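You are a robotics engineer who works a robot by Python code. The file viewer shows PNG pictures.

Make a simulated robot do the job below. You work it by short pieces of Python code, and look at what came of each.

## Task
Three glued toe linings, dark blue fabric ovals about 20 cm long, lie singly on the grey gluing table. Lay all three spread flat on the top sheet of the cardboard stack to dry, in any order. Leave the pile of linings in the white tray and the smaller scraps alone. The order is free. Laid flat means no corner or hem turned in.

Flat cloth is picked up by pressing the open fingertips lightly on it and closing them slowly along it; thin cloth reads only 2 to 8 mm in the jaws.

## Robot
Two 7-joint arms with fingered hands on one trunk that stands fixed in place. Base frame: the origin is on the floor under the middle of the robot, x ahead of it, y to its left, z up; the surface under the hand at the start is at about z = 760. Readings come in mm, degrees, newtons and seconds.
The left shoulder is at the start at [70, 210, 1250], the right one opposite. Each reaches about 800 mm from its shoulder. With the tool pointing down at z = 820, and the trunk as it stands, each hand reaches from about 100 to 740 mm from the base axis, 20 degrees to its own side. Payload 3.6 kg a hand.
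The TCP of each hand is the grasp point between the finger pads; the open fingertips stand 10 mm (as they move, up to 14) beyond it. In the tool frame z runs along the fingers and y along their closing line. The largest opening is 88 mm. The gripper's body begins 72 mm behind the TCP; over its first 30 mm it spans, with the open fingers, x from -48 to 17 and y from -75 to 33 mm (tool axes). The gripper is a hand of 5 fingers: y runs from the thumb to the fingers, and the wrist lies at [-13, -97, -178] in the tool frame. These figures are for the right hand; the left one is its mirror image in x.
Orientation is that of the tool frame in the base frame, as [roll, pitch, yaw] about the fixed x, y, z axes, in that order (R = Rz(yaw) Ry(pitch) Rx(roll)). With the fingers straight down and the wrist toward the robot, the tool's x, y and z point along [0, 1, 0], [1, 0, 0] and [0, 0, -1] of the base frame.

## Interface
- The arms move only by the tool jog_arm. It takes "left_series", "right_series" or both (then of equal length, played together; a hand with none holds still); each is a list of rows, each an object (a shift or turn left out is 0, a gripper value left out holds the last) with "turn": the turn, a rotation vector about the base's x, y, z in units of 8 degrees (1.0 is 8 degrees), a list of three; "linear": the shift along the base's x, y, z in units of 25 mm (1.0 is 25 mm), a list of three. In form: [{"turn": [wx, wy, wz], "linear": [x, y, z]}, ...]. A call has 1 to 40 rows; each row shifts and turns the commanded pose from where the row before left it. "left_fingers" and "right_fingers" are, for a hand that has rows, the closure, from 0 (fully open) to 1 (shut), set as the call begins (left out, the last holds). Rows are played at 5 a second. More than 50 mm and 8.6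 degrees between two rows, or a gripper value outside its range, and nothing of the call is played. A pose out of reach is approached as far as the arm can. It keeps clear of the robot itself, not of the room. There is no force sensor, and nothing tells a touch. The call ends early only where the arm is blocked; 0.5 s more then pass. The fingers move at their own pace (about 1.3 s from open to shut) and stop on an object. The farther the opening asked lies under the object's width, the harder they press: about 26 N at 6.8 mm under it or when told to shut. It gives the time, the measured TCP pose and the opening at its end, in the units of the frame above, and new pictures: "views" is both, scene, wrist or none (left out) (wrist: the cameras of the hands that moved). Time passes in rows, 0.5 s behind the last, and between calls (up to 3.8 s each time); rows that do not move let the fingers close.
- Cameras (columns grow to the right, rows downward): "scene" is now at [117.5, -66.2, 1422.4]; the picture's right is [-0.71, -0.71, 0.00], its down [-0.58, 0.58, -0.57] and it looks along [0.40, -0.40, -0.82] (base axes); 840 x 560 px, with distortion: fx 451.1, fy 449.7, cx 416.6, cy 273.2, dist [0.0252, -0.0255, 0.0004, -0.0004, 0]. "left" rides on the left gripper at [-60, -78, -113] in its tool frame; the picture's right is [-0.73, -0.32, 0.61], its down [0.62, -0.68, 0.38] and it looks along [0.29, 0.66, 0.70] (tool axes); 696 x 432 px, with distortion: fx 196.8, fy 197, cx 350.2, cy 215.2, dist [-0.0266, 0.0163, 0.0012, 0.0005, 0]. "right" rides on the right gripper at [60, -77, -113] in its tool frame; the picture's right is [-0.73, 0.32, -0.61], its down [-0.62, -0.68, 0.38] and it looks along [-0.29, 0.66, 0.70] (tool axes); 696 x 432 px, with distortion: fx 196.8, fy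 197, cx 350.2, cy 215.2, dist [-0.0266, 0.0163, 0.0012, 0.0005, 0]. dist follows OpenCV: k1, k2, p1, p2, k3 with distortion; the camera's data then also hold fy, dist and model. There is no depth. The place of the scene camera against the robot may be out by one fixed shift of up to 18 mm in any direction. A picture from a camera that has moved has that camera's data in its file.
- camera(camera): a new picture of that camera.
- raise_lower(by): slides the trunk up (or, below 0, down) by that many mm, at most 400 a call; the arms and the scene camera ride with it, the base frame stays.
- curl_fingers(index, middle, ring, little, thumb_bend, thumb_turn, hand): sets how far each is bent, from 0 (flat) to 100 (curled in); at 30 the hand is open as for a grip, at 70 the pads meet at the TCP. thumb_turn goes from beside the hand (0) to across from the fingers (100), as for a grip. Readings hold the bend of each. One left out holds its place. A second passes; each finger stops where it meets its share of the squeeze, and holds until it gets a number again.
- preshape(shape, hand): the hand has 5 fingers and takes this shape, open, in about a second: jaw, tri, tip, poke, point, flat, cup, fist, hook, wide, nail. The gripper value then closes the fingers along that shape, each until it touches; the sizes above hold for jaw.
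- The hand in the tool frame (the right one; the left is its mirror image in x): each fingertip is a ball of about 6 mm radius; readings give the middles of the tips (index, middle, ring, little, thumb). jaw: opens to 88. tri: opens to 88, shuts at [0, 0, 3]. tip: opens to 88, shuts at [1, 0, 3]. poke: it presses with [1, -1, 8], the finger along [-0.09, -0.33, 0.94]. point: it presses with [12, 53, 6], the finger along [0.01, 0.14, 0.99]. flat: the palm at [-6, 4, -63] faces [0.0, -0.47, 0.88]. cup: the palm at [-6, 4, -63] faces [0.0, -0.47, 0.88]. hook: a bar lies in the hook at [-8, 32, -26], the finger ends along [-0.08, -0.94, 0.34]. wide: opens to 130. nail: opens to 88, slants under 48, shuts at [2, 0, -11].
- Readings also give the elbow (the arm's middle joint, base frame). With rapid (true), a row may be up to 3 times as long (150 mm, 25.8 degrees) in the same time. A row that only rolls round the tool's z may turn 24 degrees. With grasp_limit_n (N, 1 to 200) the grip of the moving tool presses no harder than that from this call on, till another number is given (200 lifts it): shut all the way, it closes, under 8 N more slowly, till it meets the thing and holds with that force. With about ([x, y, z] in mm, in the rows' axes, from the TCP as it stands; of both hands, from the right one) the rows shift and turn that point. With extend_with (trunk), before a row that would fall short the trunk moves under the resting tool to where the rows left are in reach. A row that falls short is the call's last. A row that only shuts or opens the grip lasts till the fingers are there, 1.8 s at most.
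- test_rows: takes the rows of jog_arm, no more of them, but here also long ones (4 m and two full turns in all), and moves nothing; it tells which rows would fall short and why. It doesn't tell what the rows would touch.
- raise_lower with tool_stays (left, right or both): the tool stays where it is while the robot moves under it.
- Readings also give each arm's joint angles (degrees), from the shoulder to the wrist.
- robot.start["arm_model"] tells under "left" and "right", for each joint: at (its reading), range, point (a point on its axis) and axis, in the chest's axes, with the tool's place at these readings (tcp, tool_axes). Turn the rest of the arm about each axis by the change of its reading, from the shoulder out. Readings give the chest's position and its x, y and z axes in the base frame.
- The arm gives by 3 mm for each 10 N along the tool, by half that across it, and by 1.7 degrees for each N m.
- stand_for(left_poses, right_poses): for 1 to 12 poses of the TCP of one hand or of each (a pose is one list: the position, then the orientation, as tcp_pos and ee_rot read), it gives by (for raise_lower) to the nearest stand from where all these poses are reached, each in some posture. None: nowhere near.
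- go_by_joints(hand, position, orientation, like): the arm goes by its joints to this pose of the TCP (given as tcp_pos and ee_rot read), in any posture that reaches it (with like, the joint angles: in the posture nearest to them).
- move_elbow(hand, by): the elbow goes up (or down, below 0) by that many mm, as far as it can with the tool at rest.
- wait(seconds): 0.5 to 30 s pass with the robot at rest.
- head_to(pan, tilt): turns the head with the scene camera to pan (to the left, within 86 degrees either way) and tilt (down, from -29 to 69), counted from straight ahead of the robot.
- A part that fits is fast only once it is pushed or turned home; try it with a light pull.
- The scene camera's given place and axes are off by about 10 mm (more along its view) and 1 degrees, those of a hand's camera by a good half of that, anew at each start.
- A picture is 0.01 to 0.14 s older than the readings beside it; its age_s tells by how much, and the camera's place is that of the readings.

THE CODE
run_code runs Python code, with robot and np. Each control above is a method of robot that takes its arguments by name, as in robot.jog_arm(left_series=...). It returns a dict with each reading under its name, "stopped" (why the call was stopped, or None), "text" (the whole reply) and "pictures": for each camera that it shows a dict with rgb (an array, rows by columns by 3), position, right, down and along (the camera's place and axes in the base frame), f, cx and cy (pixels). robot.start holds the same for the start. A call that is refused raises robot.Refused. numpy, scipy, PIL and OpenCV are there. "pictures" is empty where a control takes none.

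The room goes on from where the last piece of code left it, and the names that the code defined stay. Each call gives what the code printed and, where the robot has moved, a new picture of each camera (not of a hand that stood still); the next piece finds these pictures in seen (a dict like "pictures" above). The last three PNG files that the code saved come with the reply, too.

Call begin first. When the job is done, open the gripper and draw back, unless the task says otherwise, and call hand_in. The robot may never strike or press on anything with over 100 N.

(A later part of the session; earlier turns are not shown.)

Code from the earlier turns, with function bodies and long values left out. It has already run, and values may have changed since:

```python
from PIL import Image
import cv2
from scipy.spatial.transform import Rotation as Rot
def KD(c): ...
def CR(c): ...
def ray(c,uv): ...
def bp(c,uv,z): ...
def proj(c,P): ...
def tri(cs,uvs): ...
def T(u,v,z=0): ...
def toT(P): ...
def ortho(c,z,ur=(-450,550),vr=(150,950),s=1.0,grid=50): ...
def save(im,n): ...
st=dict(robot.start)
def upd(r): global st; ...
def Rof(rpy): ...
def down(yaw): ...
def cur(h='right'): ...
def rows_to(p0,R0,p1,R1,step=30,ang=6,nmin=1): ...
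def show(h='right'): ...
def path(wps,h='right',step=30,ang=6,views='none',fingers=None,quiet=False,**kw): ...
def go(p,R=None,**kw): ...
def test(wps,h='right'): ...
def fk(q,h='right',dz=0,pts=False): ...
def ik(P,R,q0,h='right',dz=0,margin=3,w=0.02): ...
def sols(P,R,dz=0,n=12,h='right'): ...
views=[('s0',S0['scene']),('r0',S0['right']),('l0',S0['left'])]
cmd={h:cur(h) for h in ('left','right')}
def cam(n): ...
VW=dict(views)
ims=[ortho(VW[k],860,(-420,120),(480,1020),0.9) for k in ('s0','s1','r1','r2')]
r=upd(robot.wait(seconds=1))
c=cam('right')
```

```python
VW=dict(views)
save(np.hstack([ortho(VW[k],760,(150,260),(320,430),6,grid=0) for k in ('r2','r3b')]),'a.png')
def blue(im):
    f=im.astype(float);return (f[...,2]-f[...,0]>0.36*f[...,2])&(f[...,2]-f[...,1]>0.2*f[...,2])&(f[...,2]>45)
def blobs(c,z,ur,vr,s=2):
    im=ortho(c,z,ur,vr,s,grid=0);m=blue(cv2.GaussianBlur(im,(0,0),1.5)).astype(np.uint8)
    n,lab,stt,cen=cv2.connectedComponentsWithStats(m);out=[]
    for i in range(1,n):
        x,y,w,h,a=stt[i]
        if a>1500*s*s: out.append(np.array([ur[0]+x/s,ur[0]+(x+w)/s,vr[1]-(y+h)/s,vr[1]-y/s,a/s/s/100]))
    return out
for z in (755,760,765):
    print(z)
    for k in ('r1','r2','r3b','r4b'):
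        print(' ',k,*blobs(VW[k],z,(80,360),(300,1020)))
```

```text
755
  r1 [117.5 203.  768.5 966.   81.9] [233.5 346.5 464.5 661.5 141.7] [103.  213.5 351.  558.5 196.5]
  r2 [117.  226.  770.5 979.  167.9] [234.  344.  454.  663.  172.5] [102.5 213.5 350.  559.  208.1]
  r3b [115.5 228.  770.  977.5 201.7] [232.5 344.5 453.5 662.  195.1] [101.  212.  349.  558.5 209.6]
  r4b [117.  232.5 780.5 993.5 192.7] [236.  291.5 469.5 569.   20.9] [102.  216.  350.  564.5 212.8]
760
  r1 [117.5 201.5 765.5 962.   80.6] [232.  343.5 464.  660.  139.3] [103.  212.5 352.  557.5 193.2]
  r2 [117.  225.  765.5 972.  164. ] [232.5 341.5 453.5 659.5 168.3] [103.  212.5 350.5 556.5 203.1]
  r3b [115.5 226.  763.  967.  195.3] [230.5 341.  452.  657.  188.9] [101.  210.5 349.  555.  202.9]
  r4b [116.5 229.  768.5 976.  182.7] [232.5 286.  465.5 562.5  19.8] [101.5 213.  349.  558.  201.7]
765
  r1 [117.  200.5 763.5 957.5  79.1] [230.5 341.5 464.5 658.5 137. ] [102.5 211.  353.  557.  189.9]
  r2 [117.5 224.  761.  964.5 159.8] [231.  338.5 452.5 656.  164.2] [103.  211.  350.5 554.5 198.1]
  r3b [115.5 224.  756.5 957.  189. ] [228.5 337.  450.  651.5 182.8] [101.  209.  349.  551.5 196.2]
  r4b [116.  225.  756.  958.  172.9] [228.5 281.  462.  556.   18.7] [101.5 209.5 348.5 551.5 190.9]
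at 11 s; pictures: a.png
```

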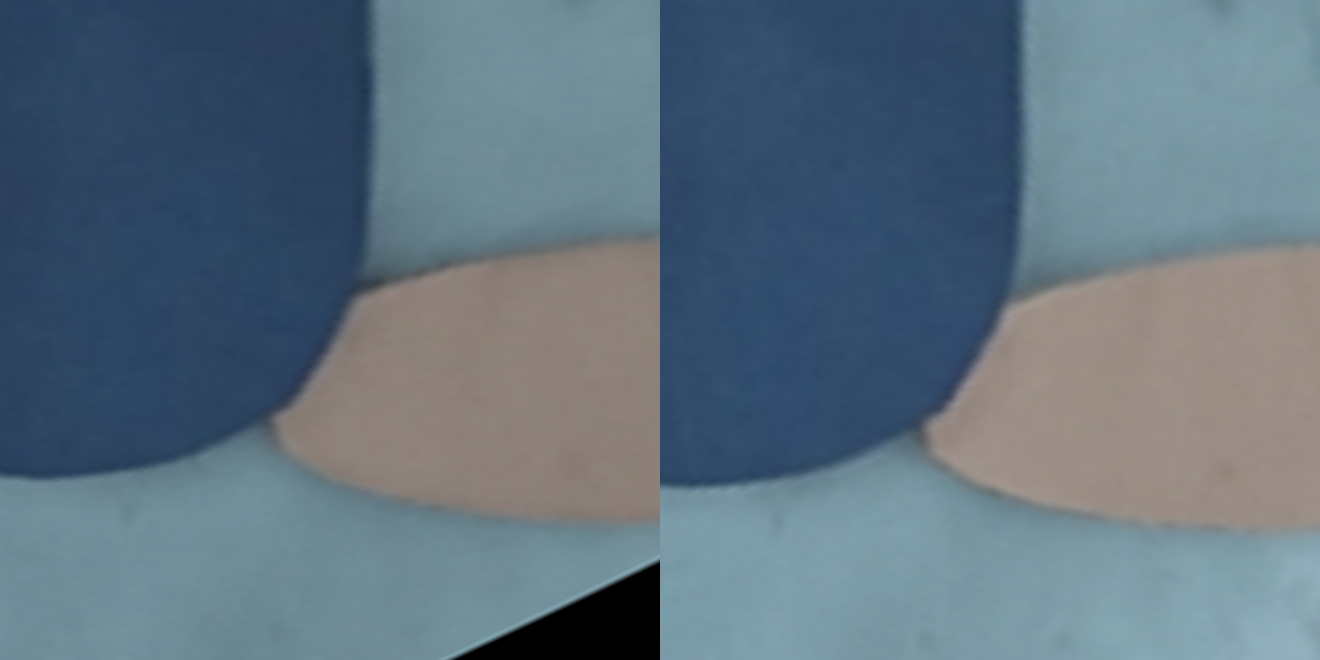

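```python
Z0={'linear':[0,0,0]}
def sync(h='right'): cmd[h]=cur(h)
def grip(f,n=1,h='right',**kw):
    return upd(robot.jog_arm(**{h+'_series':[Z0]*n,h+'_fingers':f},**kw))
tab=[]
for f in (0.15,0.3,0.45,0.6,0.75,0.9,1.0):
    grip(f);tips=np.array(st['right_fingertips']);tab.append((f,st['right_width'],tips))
    print(f,st['t'],st['right_width'],tips.tolist(),st['right_bend'],toT(cur()[0]))
grip(0.3);show()
```

```text
0.15 12.0 73.4 [[4.8, 43.3, 3.0], [-9.4, 43.6, 2.3], [-23.2, 43.8, 0.3], [-35.6, 43.8, -13.8], [0.6, -43.4, 3.3]] [37.0, 36.0, 36.0, 36.0, 37.0, 98.0] [156.1 394.9 832. ]
0.3 13.0 62.0 [[4.5, 37.1, 2.4], [-9.1, 37.0, 2.9], [-23.1, 38.3, 0.6], [-36.4, 39.4, -11.0], [-0.2, -36.9, 2.5]] [42.0, 42.0, 42.0, 41.0, 42.0, 99.0] [156.1 394.9 832. ]
0.45 14.1 48.0 [[5.3, 29.8, 2.4], [-9.3, 30.2, 3.4], [-22.8, 31.5, 0.7], [-36.8, 32.2, -9.9], [0.3, -29.7, 2.8]] [48.0, 48.0, 48.0, 48.0, 48.0, 100.0] [156.1 394.9 832. ]
0.6 15.2 35.1 [[5.1, 24.3, 2.8], [-8.3, 24.1, 2.5], [-24.1, 25.1, -0.2], [-35.6, 25.6, -10.6], [-0.1, -24.6, 2.3]] [54.0, 54.0, 53.0, 54.0, 54.0, 100.0] [156.1 394.9 832. ]
0.75 16.2 22.2 [[5.4, 13.0, 2.2], [-9.2, 16.4, 2.2], [-22.0, 18.4, -0.2], [-36.2, 18.7, -10.4], [-0.6, -12.5, 0.0]] [65.0, 62.0, 60.0, 60.0, 61.0, 100.0] [156.1 394.9 832. ]
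0.9 17.6 9.2 [[5.0, 10.2, 2.6], [-8.9, 9.4, 3.2], [-23.3, 10.9, -0.4], [-34.8, 12.8, -9.8], [-0.6, -9.6, 1.9]] [67.0, 67.0, 66.0, 65.0, 66.0, 100.0] [156.1 394.9 832. ]
1.0 18.7 0.0 [[5.2, -1.4, 1.6], [-11.0, -0.3, 1.4], [-22.9, 2.1, -0.3], [-35.6, 5.3, -10.0], [-2.9, 9.4, -3.7]] [72.0, 72.0, 71.0, 71.0, 78.0, 100.0] [156.1 394.9 832. ]
t=19.9 right T=[156.1 394.9 832. ] err=[-4.3  2.8  2. ] rot=[-179.8    0.1   45.2] w=63.3 q=[  22.9   66.4 -114.9  105.7  -21.9  -70.4  158. ] elbowT=[ 257.6  421.6 1261.2] stop=None
at 20 s; pictures: scene, right
```

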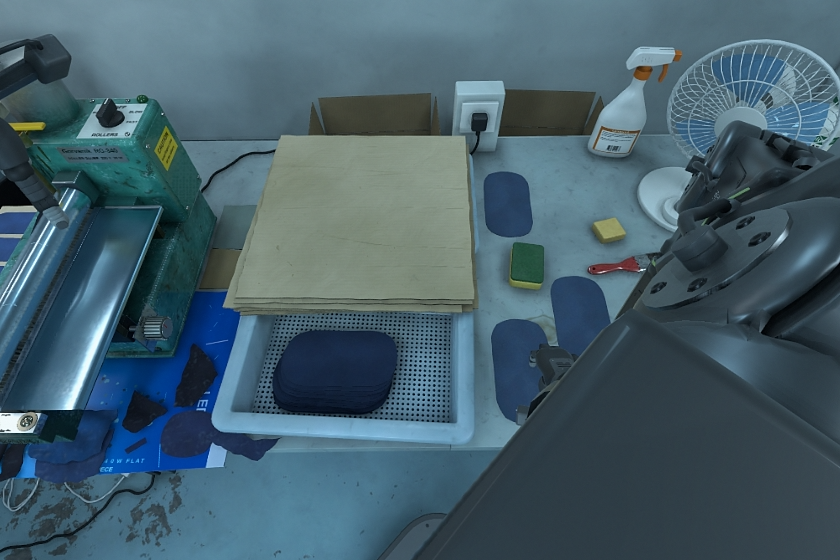

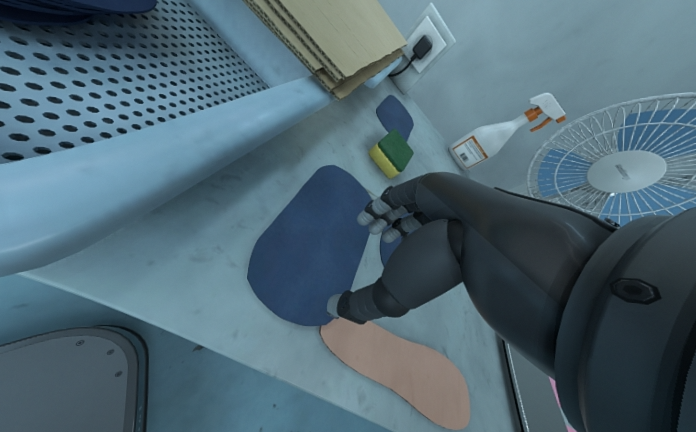

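```python
def settle(h='right',s=0.5):
    upd(robot.wait(seconds=s))
def fine(P,R=None,h='right',tol=1.0,it=3,step=20):
    for i in range(it):
        sync(h);p,R0=cur(h)
        if np.linalg.norm(p-P)<tol and (R is None or (R*R0.inv()).magnitude()<0.008):break
        go(P,R,h=h,step=step,quiet=True);settle(h)
    sync(h);show(h)
def dz(d,h='right',n=1,**kw):
    r=upd(robot.jog_arm(**{h+'_series':[{'linear':[0,0,d/25/n]}]*n},**kw));return r
def tipsw(h='right'):
    p,R=cur(h);return toT(p+R.apply(np.array(st[h+'_fingertips'])))
fine(T(153,402,782),down(45))
for i in range(7):
    dz(-2);tp=np.array(st['right_fingertips'])
    print(i,toT(cur()[0]),np.array(st['right_ee_rot']),st['right_width'],tp[[0,1,2,4],1:].tolist(),st['right_bend'],st['stopped'])
```

```text
t=24.0 right T=[152.5 404.3 782.7] err=[0. 0. 0.] rot=[180.   -0.2  45.1] w=63.4 q=[  17.5   59.2 -109.    92.4  -22.1  -64.8  159.7] elbowT=[ 242.6  406.4 1224.7] stop=None
0 [152.4 404.7 781.7] [180.   -0.2  45.1] 63.4 [[36.7, 3.7], [37.6, 4.1], [37.6, -0.1], [-38.1, 3.0]] [42.0, 42.0, 42.0, 43.0, 41.0, 99.0] None
1 [151.7 403.8 778.2] [180.   -0.2  45.1] 63.4 [[36.7, 3.7], [37.6, 4.1], [37.6, -0.1], [-38.1, 3.0]] [42.0, 42.0, 42.0, 43.0, 41.0, 99.0] None
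2 [152.  404.7 777.2] [180.   -0.2  45.1] 63.4 [[36.7, 3.7], [37.6, 4.1], [37.6, -0.1], [-38.1, 3.0]] [42.0, 42.0, 42.0, 43.0, 41.0, 99.0] None
3 [152.5 403.5 776. ] [179.9  -0.2  45.1] 63.4 [[36.7, 3.7], [37.6, 4.1], [37.6, -0.1], [-38.1, 3.0]] [42.0, 42.0, 42.0, 43.0, 41.0, 99.0] None
4 [153.2 404.4 773.9] [180.   -0.2  45.1] 63.4 [[36.7, 3.7], [37.6, 4.1], [37.6, -0.1], [-38.1, 3.0]] [42.0, 42.0, 42.0, 43.0, 41.0, 99.0] None
5 [151.4 403.  770.4] [179.9  -0.2  45.1] 63.4 [[36.7, 3.7], [36.8, 3.1], [37.6, -0.1], [-38.1, 3.0]] [42.0, 42.0, 42.0, 43.0, 41.0, 99.0] None
6 [151.3 403.7 770.4] [179.8  -0.2  45. ] 63.3 [[35.9, 3.0], [36.8, 3.1], [37.6, -0.1], [-38.1, 3.0]] [42.0, 42.0, 42.0, 43.0, 41.0, 99.0] None
at 29 s; pictures: scene, right
```

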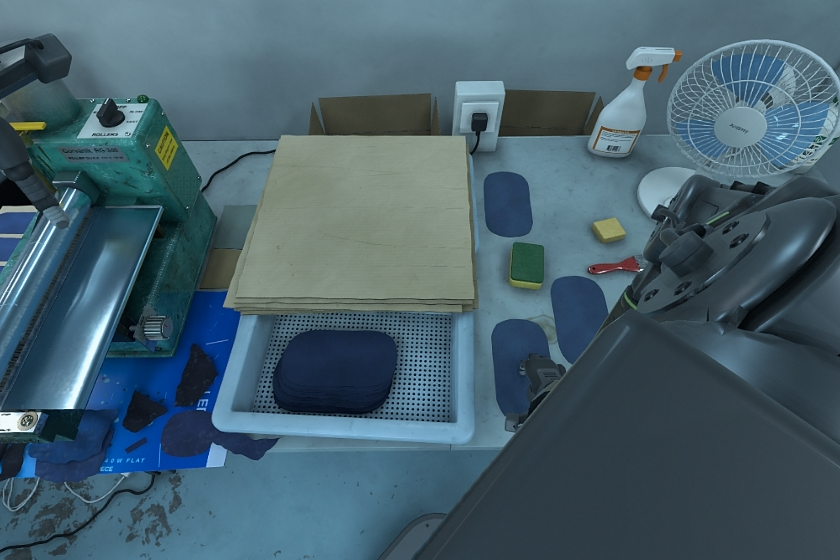

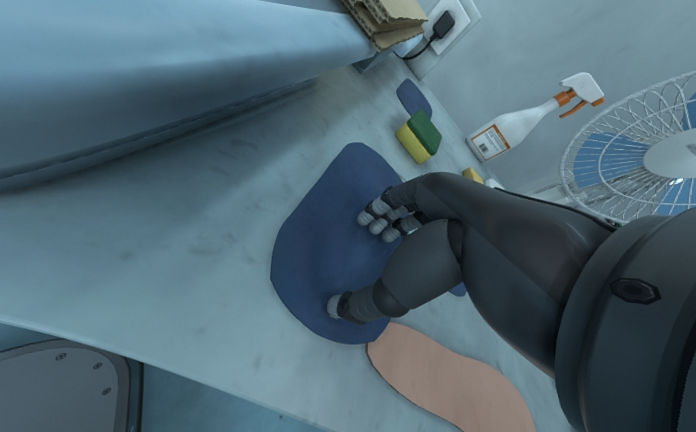

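```python
def rep(tag=''):
    tp=np.array(st['right_fingertips'])
    print(tag,f"t={st['t']:.1f}",toT(cur()[0]),np.array(st['right_ee_rot']),st['right_width'],tp[[0,1,2,4],1:].tolist(),st['stopped'])
def crop(c,box=(230,120,490,380),k=2): return np.array(Image.fromarray(c['rgb']).crop(box).resize(((box[2]-box[0])*k,(box[3]-box[1])*k),Image.LANCZOS))
dz(-1.5);rep()
ims=[]
for f in (0.4,0.5,0.6):
    r=grip(f,views='wrist');rep(f);ims.append(crop(r['pictures']['right']))
save(np.hstack(ims),'a.png')
```

```text
t=29.1 [151.1 403.8 770.2] [179.8  -0.2  45. ] 62.0 [[35.9, 3.0], [36.8, 3.1], [37.6, -0.1], [-37.8, 2.0]] None
0.4 t=30.2 [151.4 404.8 769.6] [179.8  -0.2  45. ] 22.8 [[13.3, 1.4], [17.0, 1.5], [15.3, 1.3], [-7.6, -1.0]] None
0.5 t=31.8 [150.5 403.7 770.7] [179.7  -0.2  45.1] 36.8 [[24.6, 2.8], [26.7, 2.5], [24.6, 1.0], [-15.7, -0.3]] None
0.6 t=33.4 [152.  404.3 770.6] [179.7  -0.3  45. ] 35.6 [[24.4, 4.8], [23.7, 2.2], [20.4, -0.8], [-23.9, 0.7]] None
at 33 s; pictures: scene, right, a.png
```

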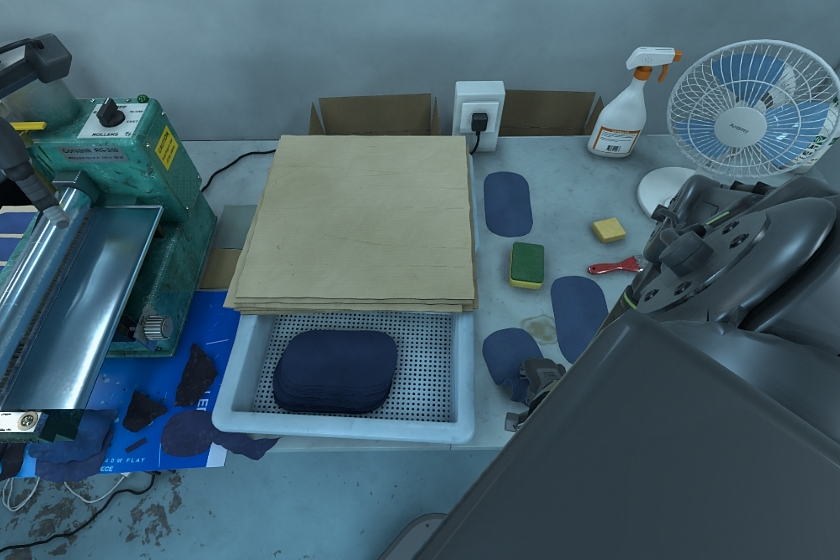

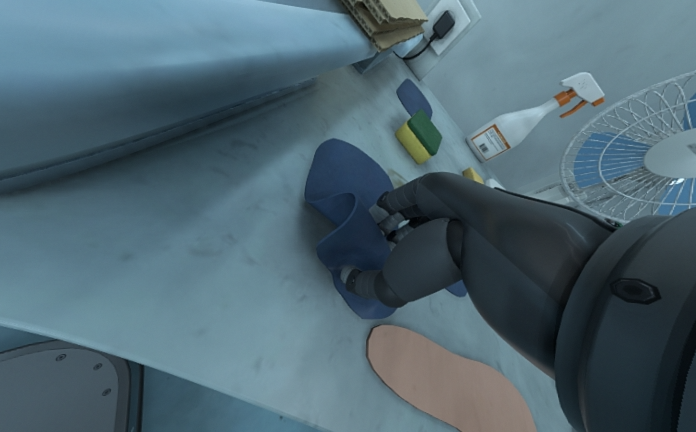

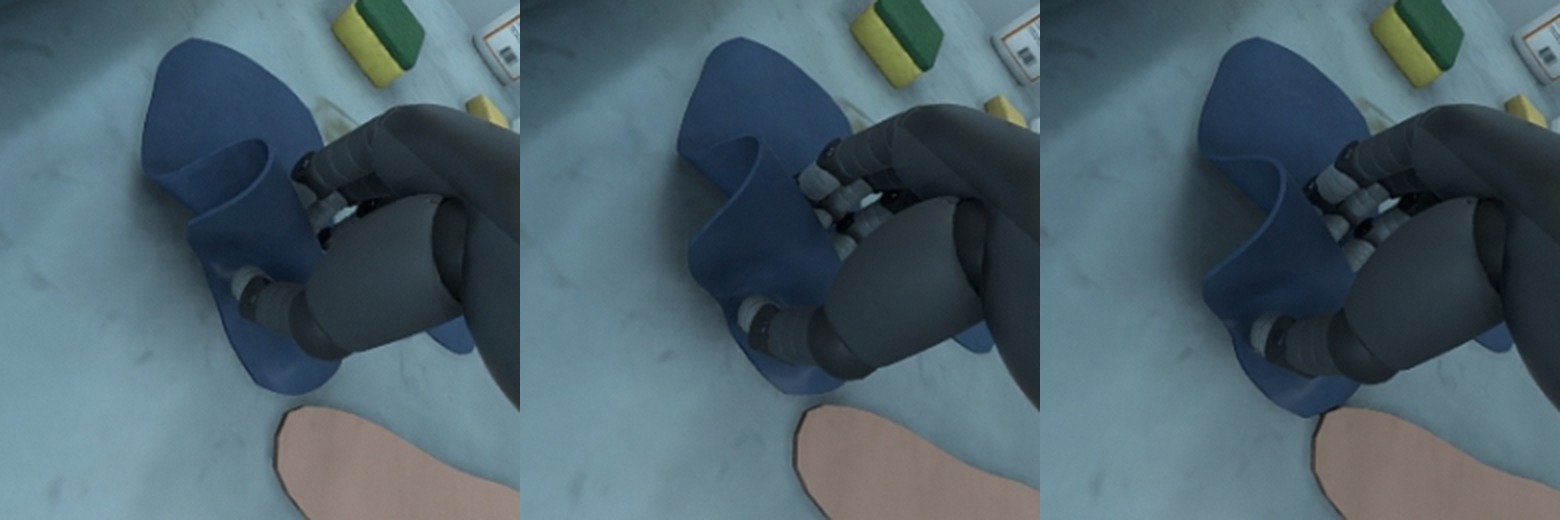

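```python
ims=[]
r=grip(1.0,views='wrist',grasp_limit_n=12);rep('shut');ims.append(crop(r['pictures']['right']))
r=dz(12,n=3,views='wrist');rep('up12');ims.append(crop(r['pictures']['right']))
r=dz(30,n=4,views='wrist');rep('up42');ims.append(crop(r['pictures']['right']))
save(np.hstack(ims),'a.png')
```

```text
shut t=35.2 [151.6 404.9 769.2] [179.7  -0.3  45. ] 13.8 [[8.5, 2.1], [11.8, 2.2], [7.5, -0.9], [-4.3, -1.4]] None
up12 t=36.4 [150.1 402.8 778.8] [-180.    -0.2   45.1] 9.2 [[7.4, 2.2], [9.1, 2.3], [5.4, 0.2], [-4.0, 0.0]] None
up42 t=37.7 [150.4 402.  811.3] [-180.    -0.2   45.1] 9.2 [[7.4, 2.2], [9.1, 2.3], [5.4, 0.2], [-4.0, 0.0]] None
at 38 s; pictures: scene, right, a.png
```

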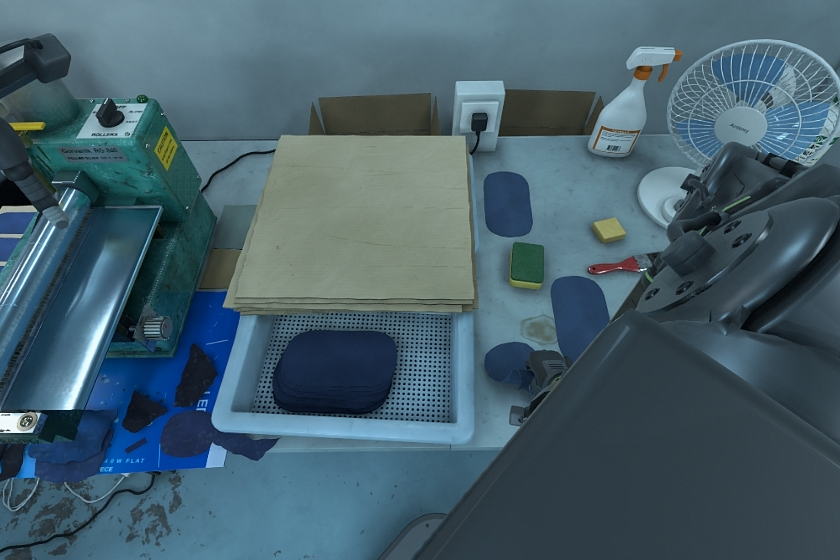

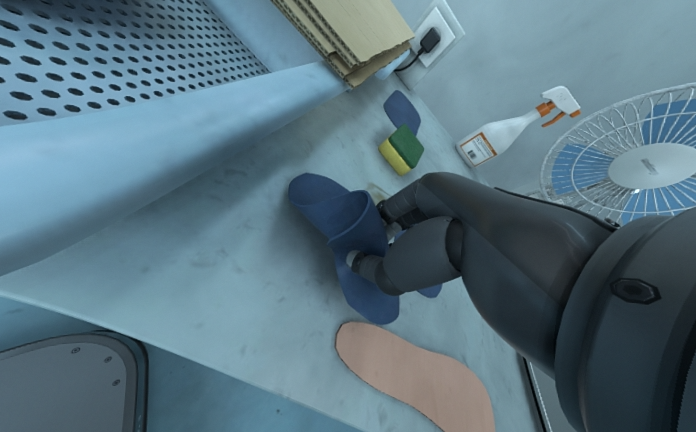

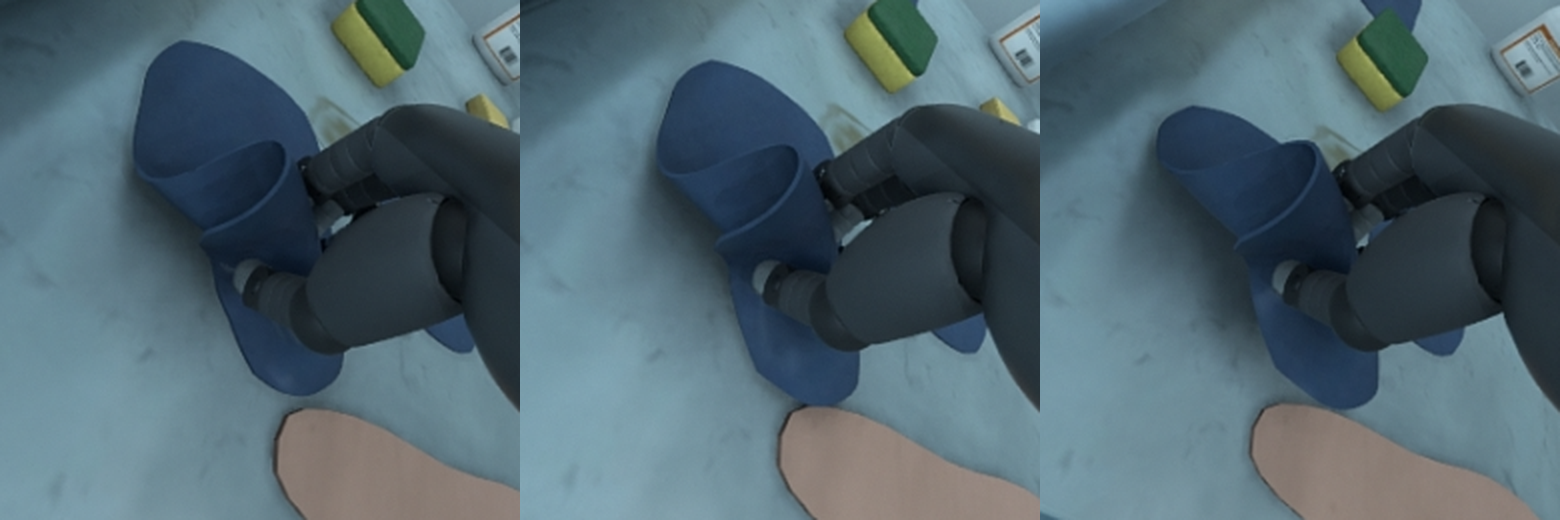

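```python
sync()
r=go(T(165,430,900),down(45),step=12,views='wrist');ims=[crop(r['pictures']['right'])]
r=go(T(150,520,1030),down(45),step=15,views='both');ims.append(crop(r['pictures']['right']))
rep()
save(np.hstack(ims),'a.png')
```

```text
t=39.8 right T=[164.  431.3 898.4] err=[ 1.6 -0.3 -1.6] rot=[-180.    -0.2   45.1] w=9.2 q=[  20.5   81.4 -104.8  117.8  -21.3  -65.3  149.8] elbowT=[ 297.   418.6 1329. ] stop=None
t=43.3 right T=[ 151.   519.7 1024.9] err=[-0.9 -0.4 -5.1] rot=[-180.    -0.2   45.1] w=9.2 q=[ 33.6 104.8 -93.6 130.6   1.5 -51.  126. ] elbowT=[ 332.8  392.7 1444. ] stop=None
 t=43.3 [ 151.   519.7 1024.9] [-180.    -0.2   45.1] 9.2 [[7.4, 2.2], [9.1, 2.3], [5.4, 0.2], [-4.0, 0.0]] None
at 43 s; pictures: scene, right, a.png
```

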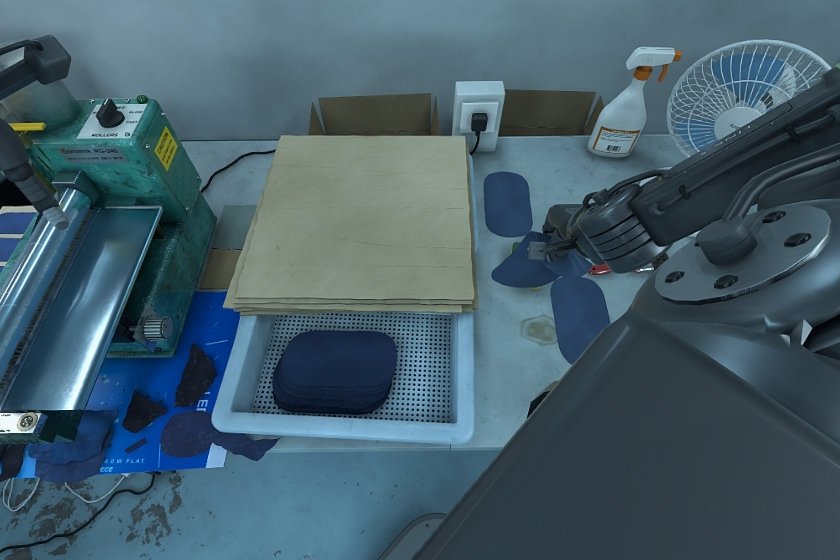

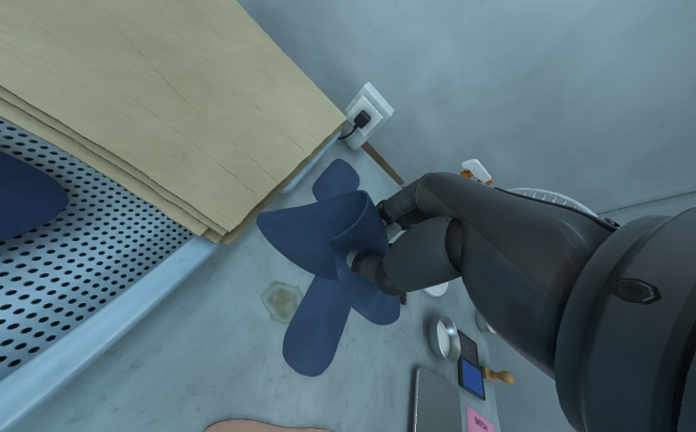

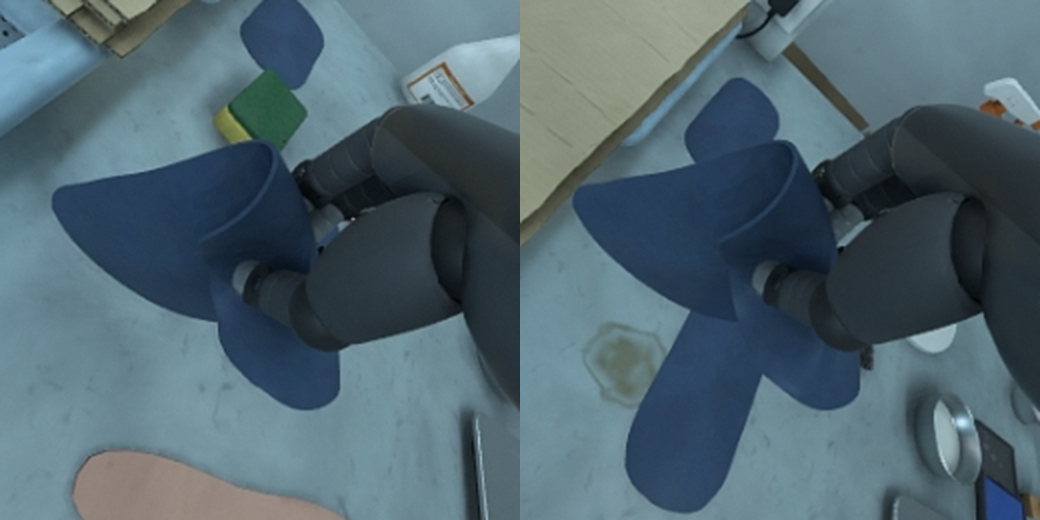

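```python
sync('left');sync()
print(toT(cur('left')[0]))
for P,y in [(T(-470,330,1265),45),(T(-470,330,1265),70),(T(-500,300,1265),90),(T(-450,300,1200),45),(T(-450,300,1200),20)]:
    print(toT(P),y);test([(P,down(y))],'left')
```

```text
[-379.6  424.8 1265.2]
[-470.  330. 1265.] 45
every row is in reach
left fingertips at the last pose, as now bent (base frame): [[595.0, 62.0, 1264.0], [605.0, 71.0, 1263.0], [615.0, 81.0, 1266.0], [623.0, 92.0, 1282.0], [528.0, 135.0, 1265.0]]
[-470.  330. 1265.] 70
every row is in reach
left fingertips at the last pose, as now bent (base frame): [[608.0, 78.0, 1264.0], [614.0, 91.0, 1263.0], [618.0, 104.0, 1266.0], [621.0, 117.0, 1282.0], [517.0, 117.0, 1265.0]]
[-500.  300. 1265.] 90
every row is in reach
left fingertips at the last pose, as now bent (base frame): [[613.0, 137.0, 1264.0], [614.0, 151.0, 1263.0], [614.0, 165.0, 1266.0], [612.0, 178.0, 1282.0], [514.0, 142.0, 1265.0]]
[-450.  300. 1200.] 45
every row is in reach
left fingertips at the last pose, as now bent (base frame): [[559.0, 69.0, 1199.0], [570.0, 78.0, 1198.0], [580.0, 88.0, 1201.0], [588.0, 99.0, 1217.0], [493.0, 142.0, 1200.0]]
[-450.  300. 1200.] 20
every row is in reach
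left fingertips at the last pose, as now bent (base frame): [[540.0, 59.0, 1199.0], [554.0, 63.0, 1198.0], [567.0, 68.0, 1201.0], [578.0, 74.0, 1217.0], [511.0, 154.0, 1200.0]]
at 43 s; pictures: scene
```

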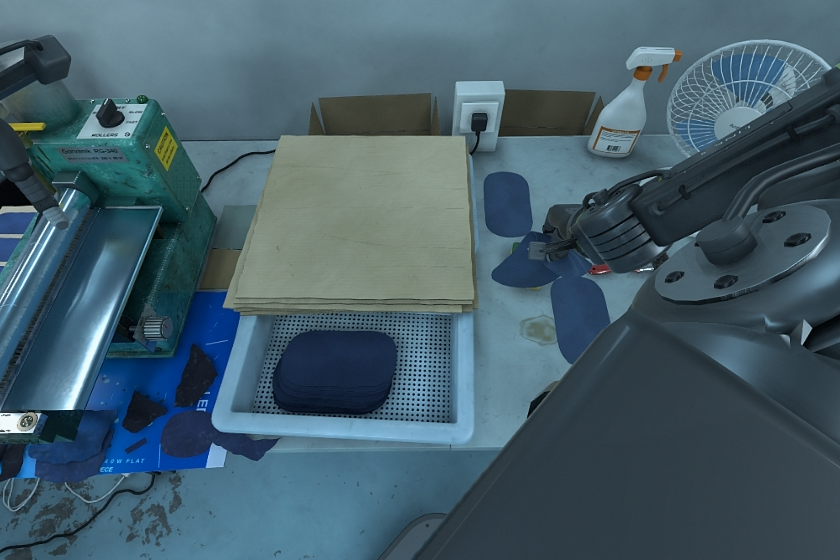

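```python
go(T(-470,330,1300),down(35),h='left')
go(T(-60,620,1030),down(45),step=20)
r=upd(robot.raise_lower(by=-150,tool_stays='right'));sync();sync('left');show();show('left');print(st['chest position'])
cs=cam('scene');cl=cam('left');cr=cam('right')
save(np.hstack([crop(cs,(300,60,560,320),3),crop(cl,(400,60,660,320),3)]),'a.png')
```

```text
t=46.5 left T=[-468.8  327.7 1301.4] err=[-2.5  0.8  1.4] rot=[179.9   0.2  34.8] w=87.9 q=[ 98.3  42.4 -87.2  92.9  99.5 -61.1  -4.5] elbowT=[-500.8  -58.8 1437.3] stop=None
t=50.2 right T=[ -58.4  620.  1031. ] err=[-1.1 -1.1  1. ] rot=[179.7  -0.1  45.1] w=9.2 q=[ 46.2  69.9 -73.4 108.1  28.4 -71.8  97.6] elbowT=[ 224.7  465.7 1315.3] stop=None
t=53.2 right T=[ -57.9  619.2 1029.9] err=[0. 0. 0.] rot=[179.8   0.5  45.1] w=9.2 q=[  98.5   77.4 -107.5  118.9   49.3  -81.    92.4] elbowT=[ 241.1  474.7 1260.5] stop=None
t=53.2 left T=[-469.9  325.6 1152. ] err=[0. 0. 0.] rot=[179.9   0.1  34.9] w=87.9 q=[ 99.3  42.6 -88.8  93.2 100.2 -60.   -4.7] elbowT=[-500.9  -59.8 1292.9] stop=None
[4.1, -1.9, 1251.3]
at 53 s; pictures: scene, right, left, a.png
```

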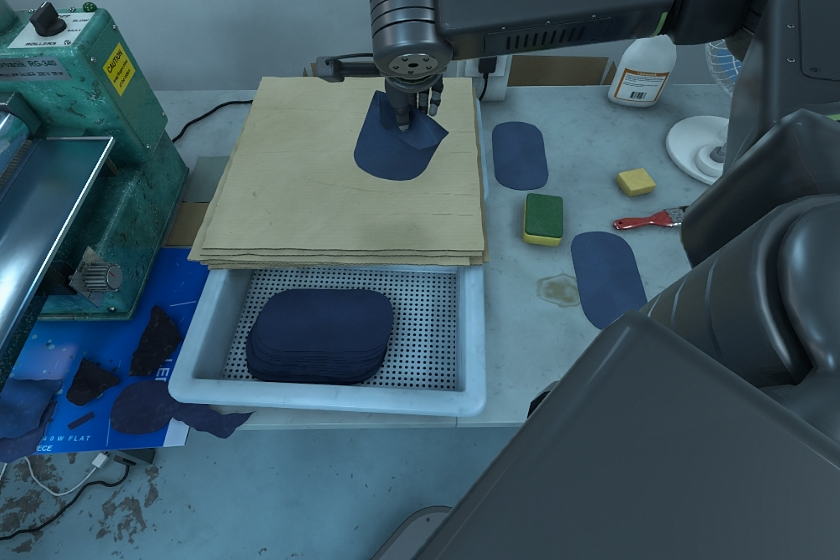

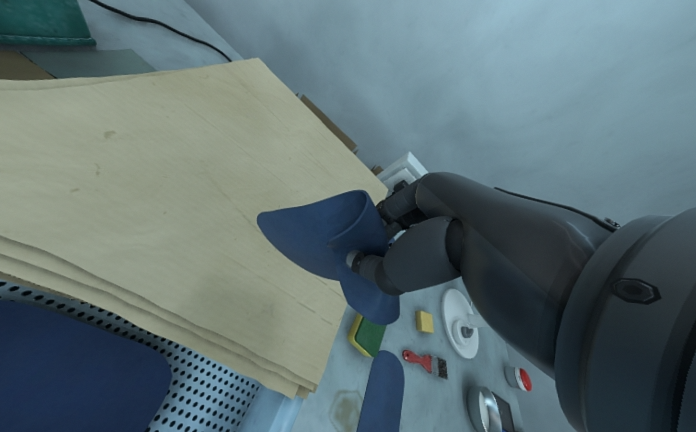

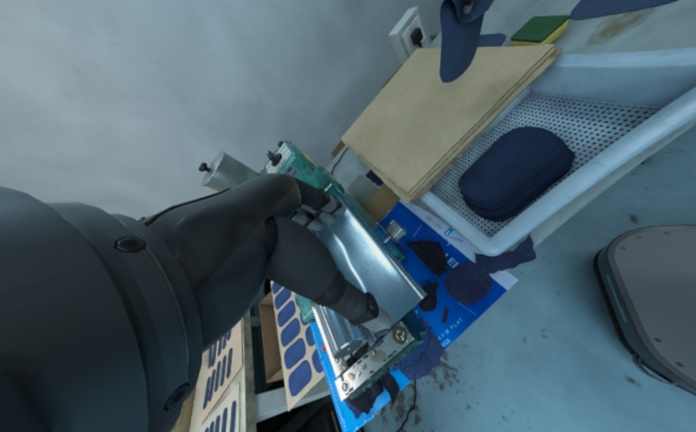

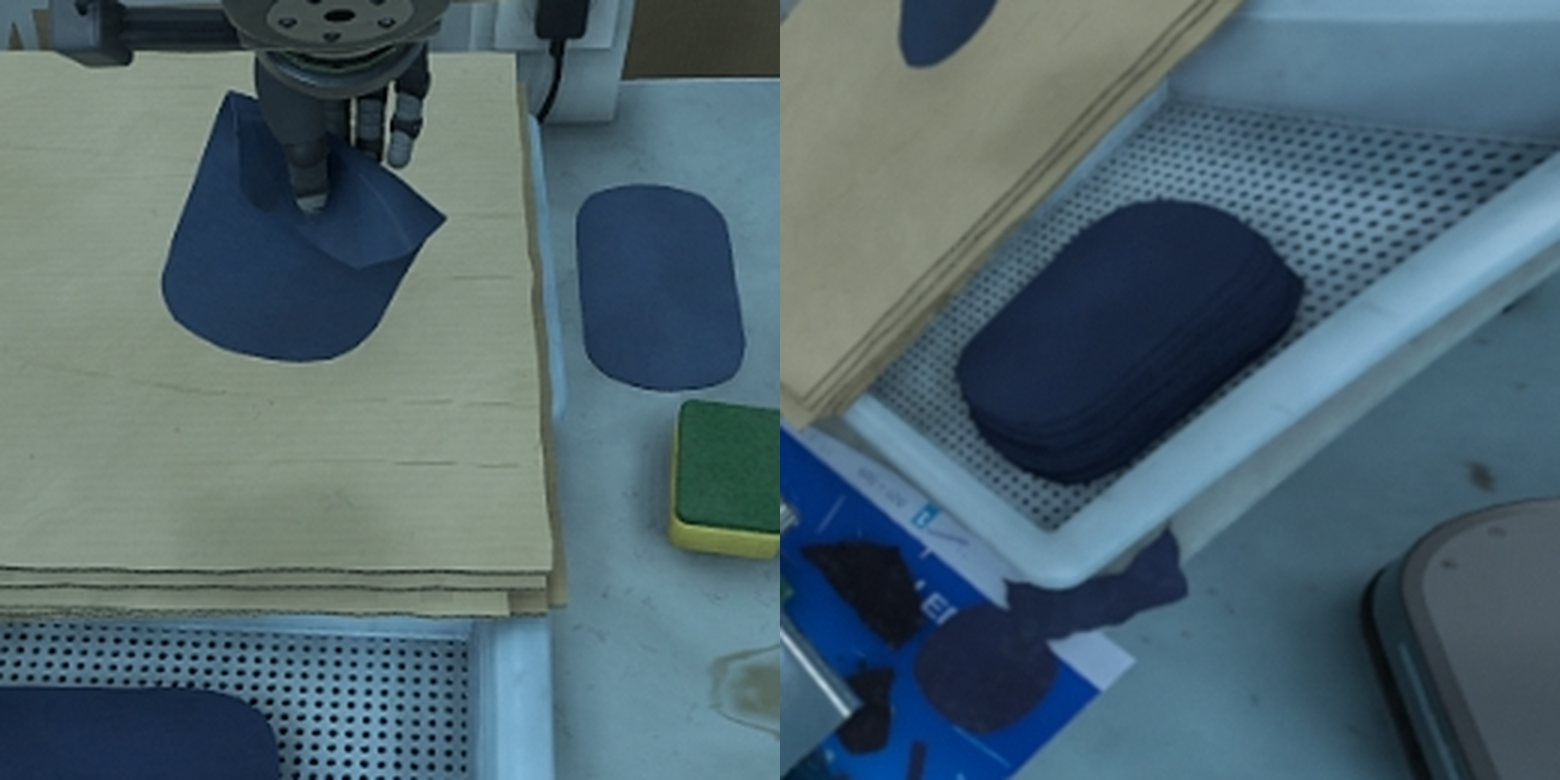

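```python
def pose(yaw,tilt=0,side=0): return down(yaw)*Rot.from_euler('x',-tilt,degrees=True)*Rot.from_euler('y',side,degrees=True)
def chain(wps,dz=0,q=None):
    q=np.array(st['right_joint angles']) if q is None else q
    for P,R in wps:
        q,e=ik(P,R,q,dz=dz,w=0.005);print('   ',toT(P),q,round(e,1))
cands={'alongV':[(T(-265,740,990),pose(45,25)),(T(-265,680,930),pose(45,15)),(T(-265,620,868),pose(45,0))],
'across':[(T(-300,650,990),pose(115,10)),(T(-250,640,930),pose(115,5)),(T(-190,630,868),pose(115,0))],
'across2':[(T(-300,790,990),pose(115,30)),(T(-250,780,930),pose(115,15)),(T(-190,770,868),pose(115,0))],
'farright':[(T(-10,890,990),pose(45,25)),(T(-10,840,930),pose(45,15)),(T(-10,780,868),pose(45,0))]}
for k,w in cands.items():
    print(k);chain(w);test(w)
```

```text
alongV
    [-265.  740.  990.] [  85.2   32.2 -110.3   65.    28.9  -69.   104.9] 0.0
    [-265.  680.  930.] [  81.1   32.4 -109.    71.1   34.4  -71.1  107.3] 0.0
    [-265.  620.  868.] [  75.8   31.5 -106.    71.    45.1  -68.   104.3] 0.0
every row is in reach
right fingertips at the last pose, as now bent (base frame): [[636.0, -253.0, 867.0], [626.0, -264.0, 867.0], [614.0, -271.0, 869.0], [606.0, -281.0, 879.0], [624.0, -247.0, 869.0]]
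across
    [-300.  650.  990.] [ 79.1  47.4 -91.4  73.7  82.9 -31.9   3.4] 0.0
    [-250.  640.  930.] [ 74.4  51.9 -94.2  77.4  81.6 -29.9   3.3] 0.0
    [-190.  630.  868.] [ 68.9  56.3 -97.   79.   82.1 -26.8   0.5] 0.0
every row is in reach
right fingertips at the last pose, as now bent (base frame): [[586.0, -303.0, 867.0], [593.0, -316.0, 867.0], [595.0, -330.0, 869.0], [602.0, -341.0, 879.0], [576.0, -312.0, 869.0]]
across2
    [-300.  790.  990.] [  76.1   25.9 -111.2   11.2    9.9   37.1   89.9] 8.7
    [-250.  780.  930.] [  74.2   27.4 -114.5   11.1   -6.4   39.8  103.3] 8.1
    [-190.  770.  868.] [  70.9   28.7 -117.1   11.1  -19.7   42.4  112.8] 13.0
right hand would fall short: row 1, 2, 3 (row 1: joint 3 at its end (1 is at the shoulder); short by 8.0 mm and 2.0 degrees; the last pose is in reach with the trunk moved by -100.0 mm; with extend_with the robot looks for a place from which the rows are in reach)
right fingertips at the last pose, as now bent (base frame): [[685.0, -402.0, 867.0], [692.0, -415.0, 867.0], [694.0, -429.0, 869.0], [701.0, -440.0, 879.0], [675.0, -411.0, 869.0]]
farright
    [-10. 890. 990.] [  83.6   59.5 -110.9   55.5   28.6  -35.2   91.8] 0.0
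    [-10. 840. 930.] [  80.9   61.5 -112.6   62.8   36.6  -37.7   89.8] 0.0
    [-10. 780. 868.] [  77.5   61.2 -113.4   64.9   54.8  -38.5   78.8] 0.0
every row is in reach
right fingertips at the last pose, as now bent (base frame): [[568.0, -546.0, 867.0], [558.0, -558.0, 867.0], [546.0, -564.0, 869.0], [539.0, -575.0, 879.0], [557.0, -541.0, 869.0]]
at 53 s; pictures: scene
```

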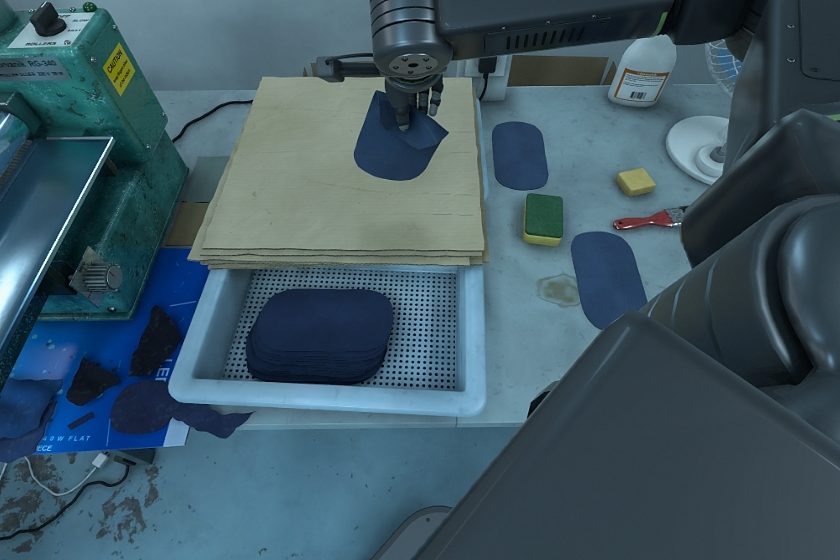

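```python
sync()
r=path([(T(-150,690,1030),pose(45,20)),(T(-265,735,1010),pose(45,25))],step=15,ang=4)
def look(box=None,k=3):
    cs=cam('scene');cl=cam('left');cr=cam('right')
    p=cur()[0]
    def around(c,P,half,k):
        x,y=proj(c,P)[0];x=int(np.clip(x,half,c['rgb'].shape[1]-half));y=int(np.clip(y,half,c['rgb'].shape[0]-half))
        return crop(c,(x-half,y-half,x+half,y+half),k)
    save(np.hstack([around(cs,p+[0,0,-30],100,4),around(cl,p+[0,0,-30],80,5)]),'a.png')
    return cs,cl,cr
cs,cl,cr=look()
```

```text
t=57.1 right T=[-266.6  736.1 1010.1] err=[1.9 0.3 0.1] rot=[155.2  -0.4  45.2] w=9.1 q=[  86.6   34.5 -107.5   69.8   28.5  -72.3  103.4] elbowT=[  18.6  496.3 1225.9] stop=None
at 58 s; pictures: scene, right, a.png
```

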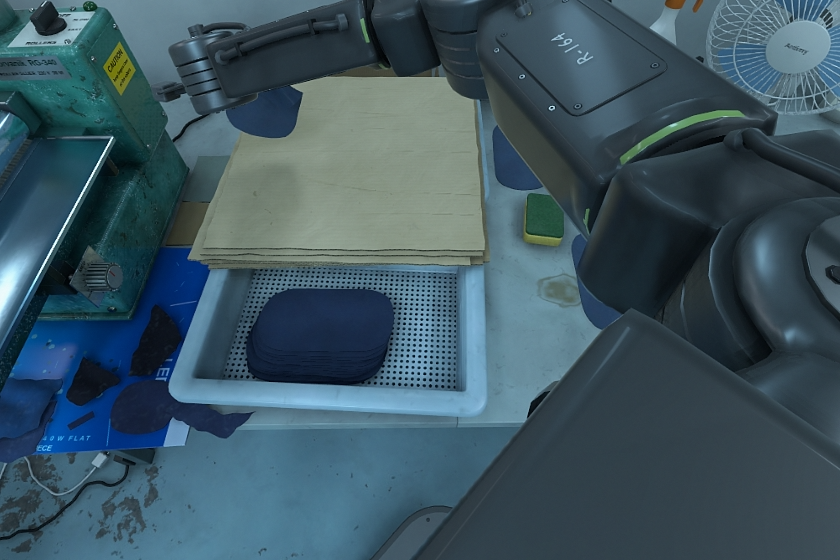

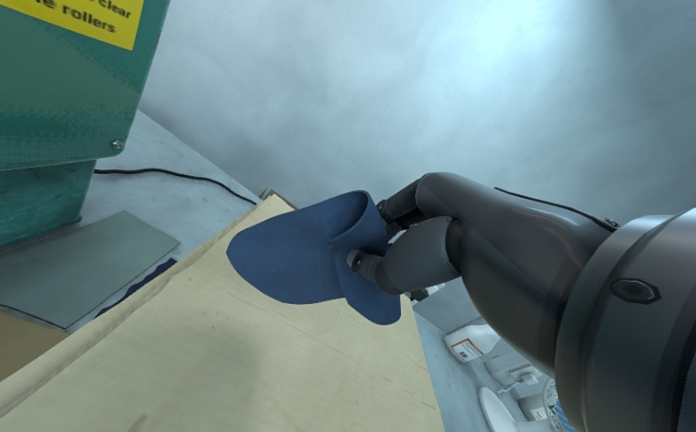

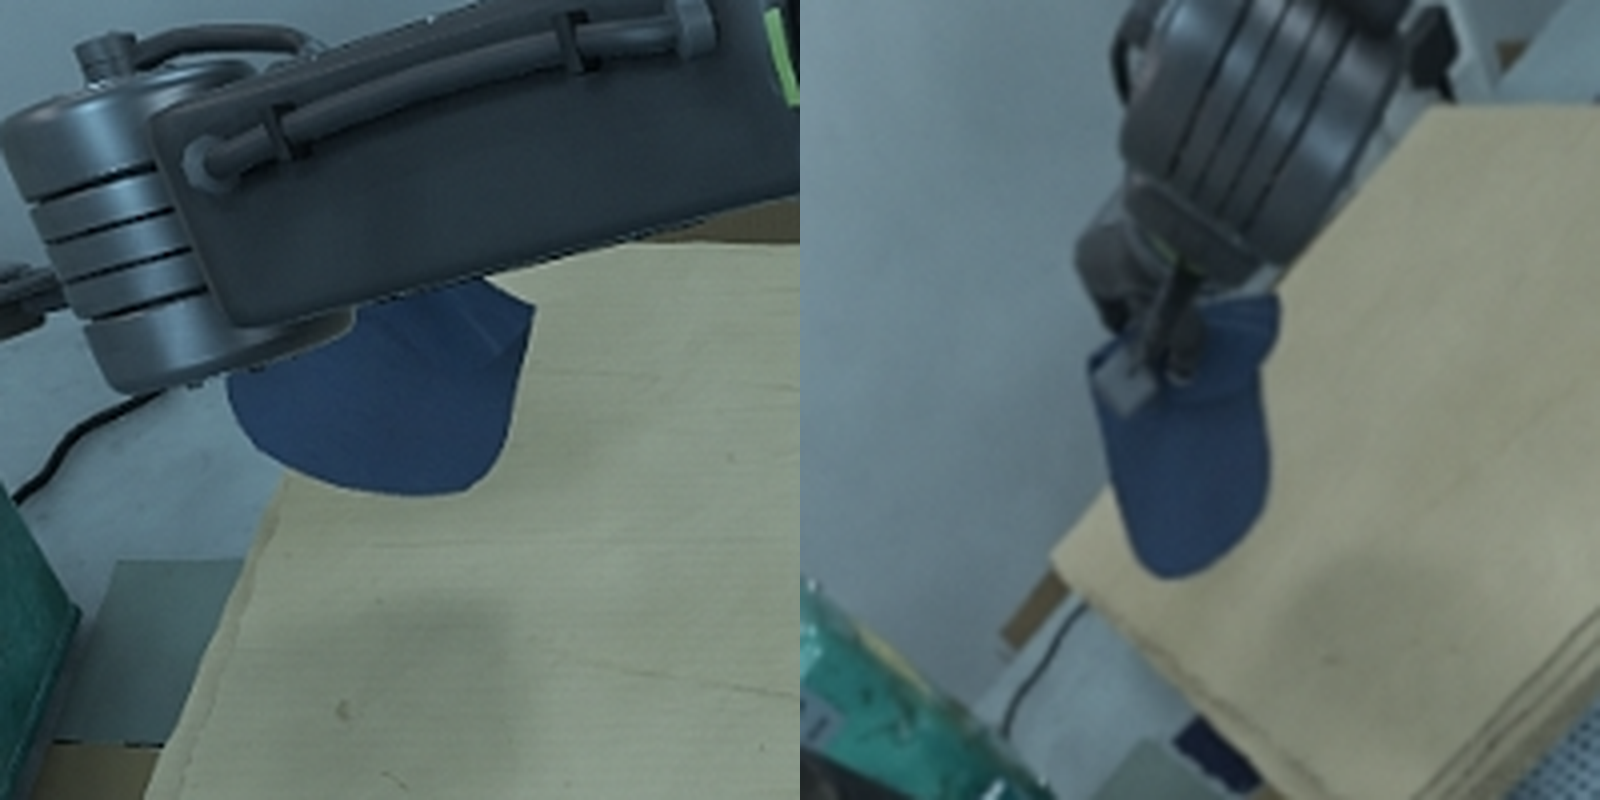

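```python
ims=[];iml=[]
for P,R in [(T(-265,728,972),pose(45,25)),(T(-265,705,945),pose(45,22)),(T(-265,675,920),pose(45,17))]:
    r=go(P,R,step=8,ang=3,views='wrist');ims.append(crop(r['pictures']['right'],(170,110,470,380),2))
save(np.hstack(ims),'b.png')
cs,cl,cr=look()
```

```text
t=59.0 right T=[-267.   728.5  972.8] err=[1.7 1.1 0.8] rot=[155.1  -0.5  45.2] w=9.1 q=[  83.5   32.8 -109.8   68.1   26.7  -70.9  108. ] elbowT=[   7.8  490.4 1210.5] stop=None
t=60.5 right T=[-265.   705.2  946. ] err=[ 0.1 -0.2  1. ] rot=[158.1  -0.4  45.1] w=9.1 q=[  81.    32.7 -108.9   70.4   27.1  -72.1  109.5] elbowT=[  11.4  487.8 1199.7] stop=None
t=62.5 right T=[-265.6  675.   918.9] err=[ 0.4  0.4 -1.1] rot=[163.2  -0.4  45.1] w=9.1 q=[  78.7   32.7 -107.4   73.    29.8  -73.2  109.9] elbowT=[  12.6  488.  1186.5] stop=None
at 63 s; pictures: scene, right, b.png, a.png
```

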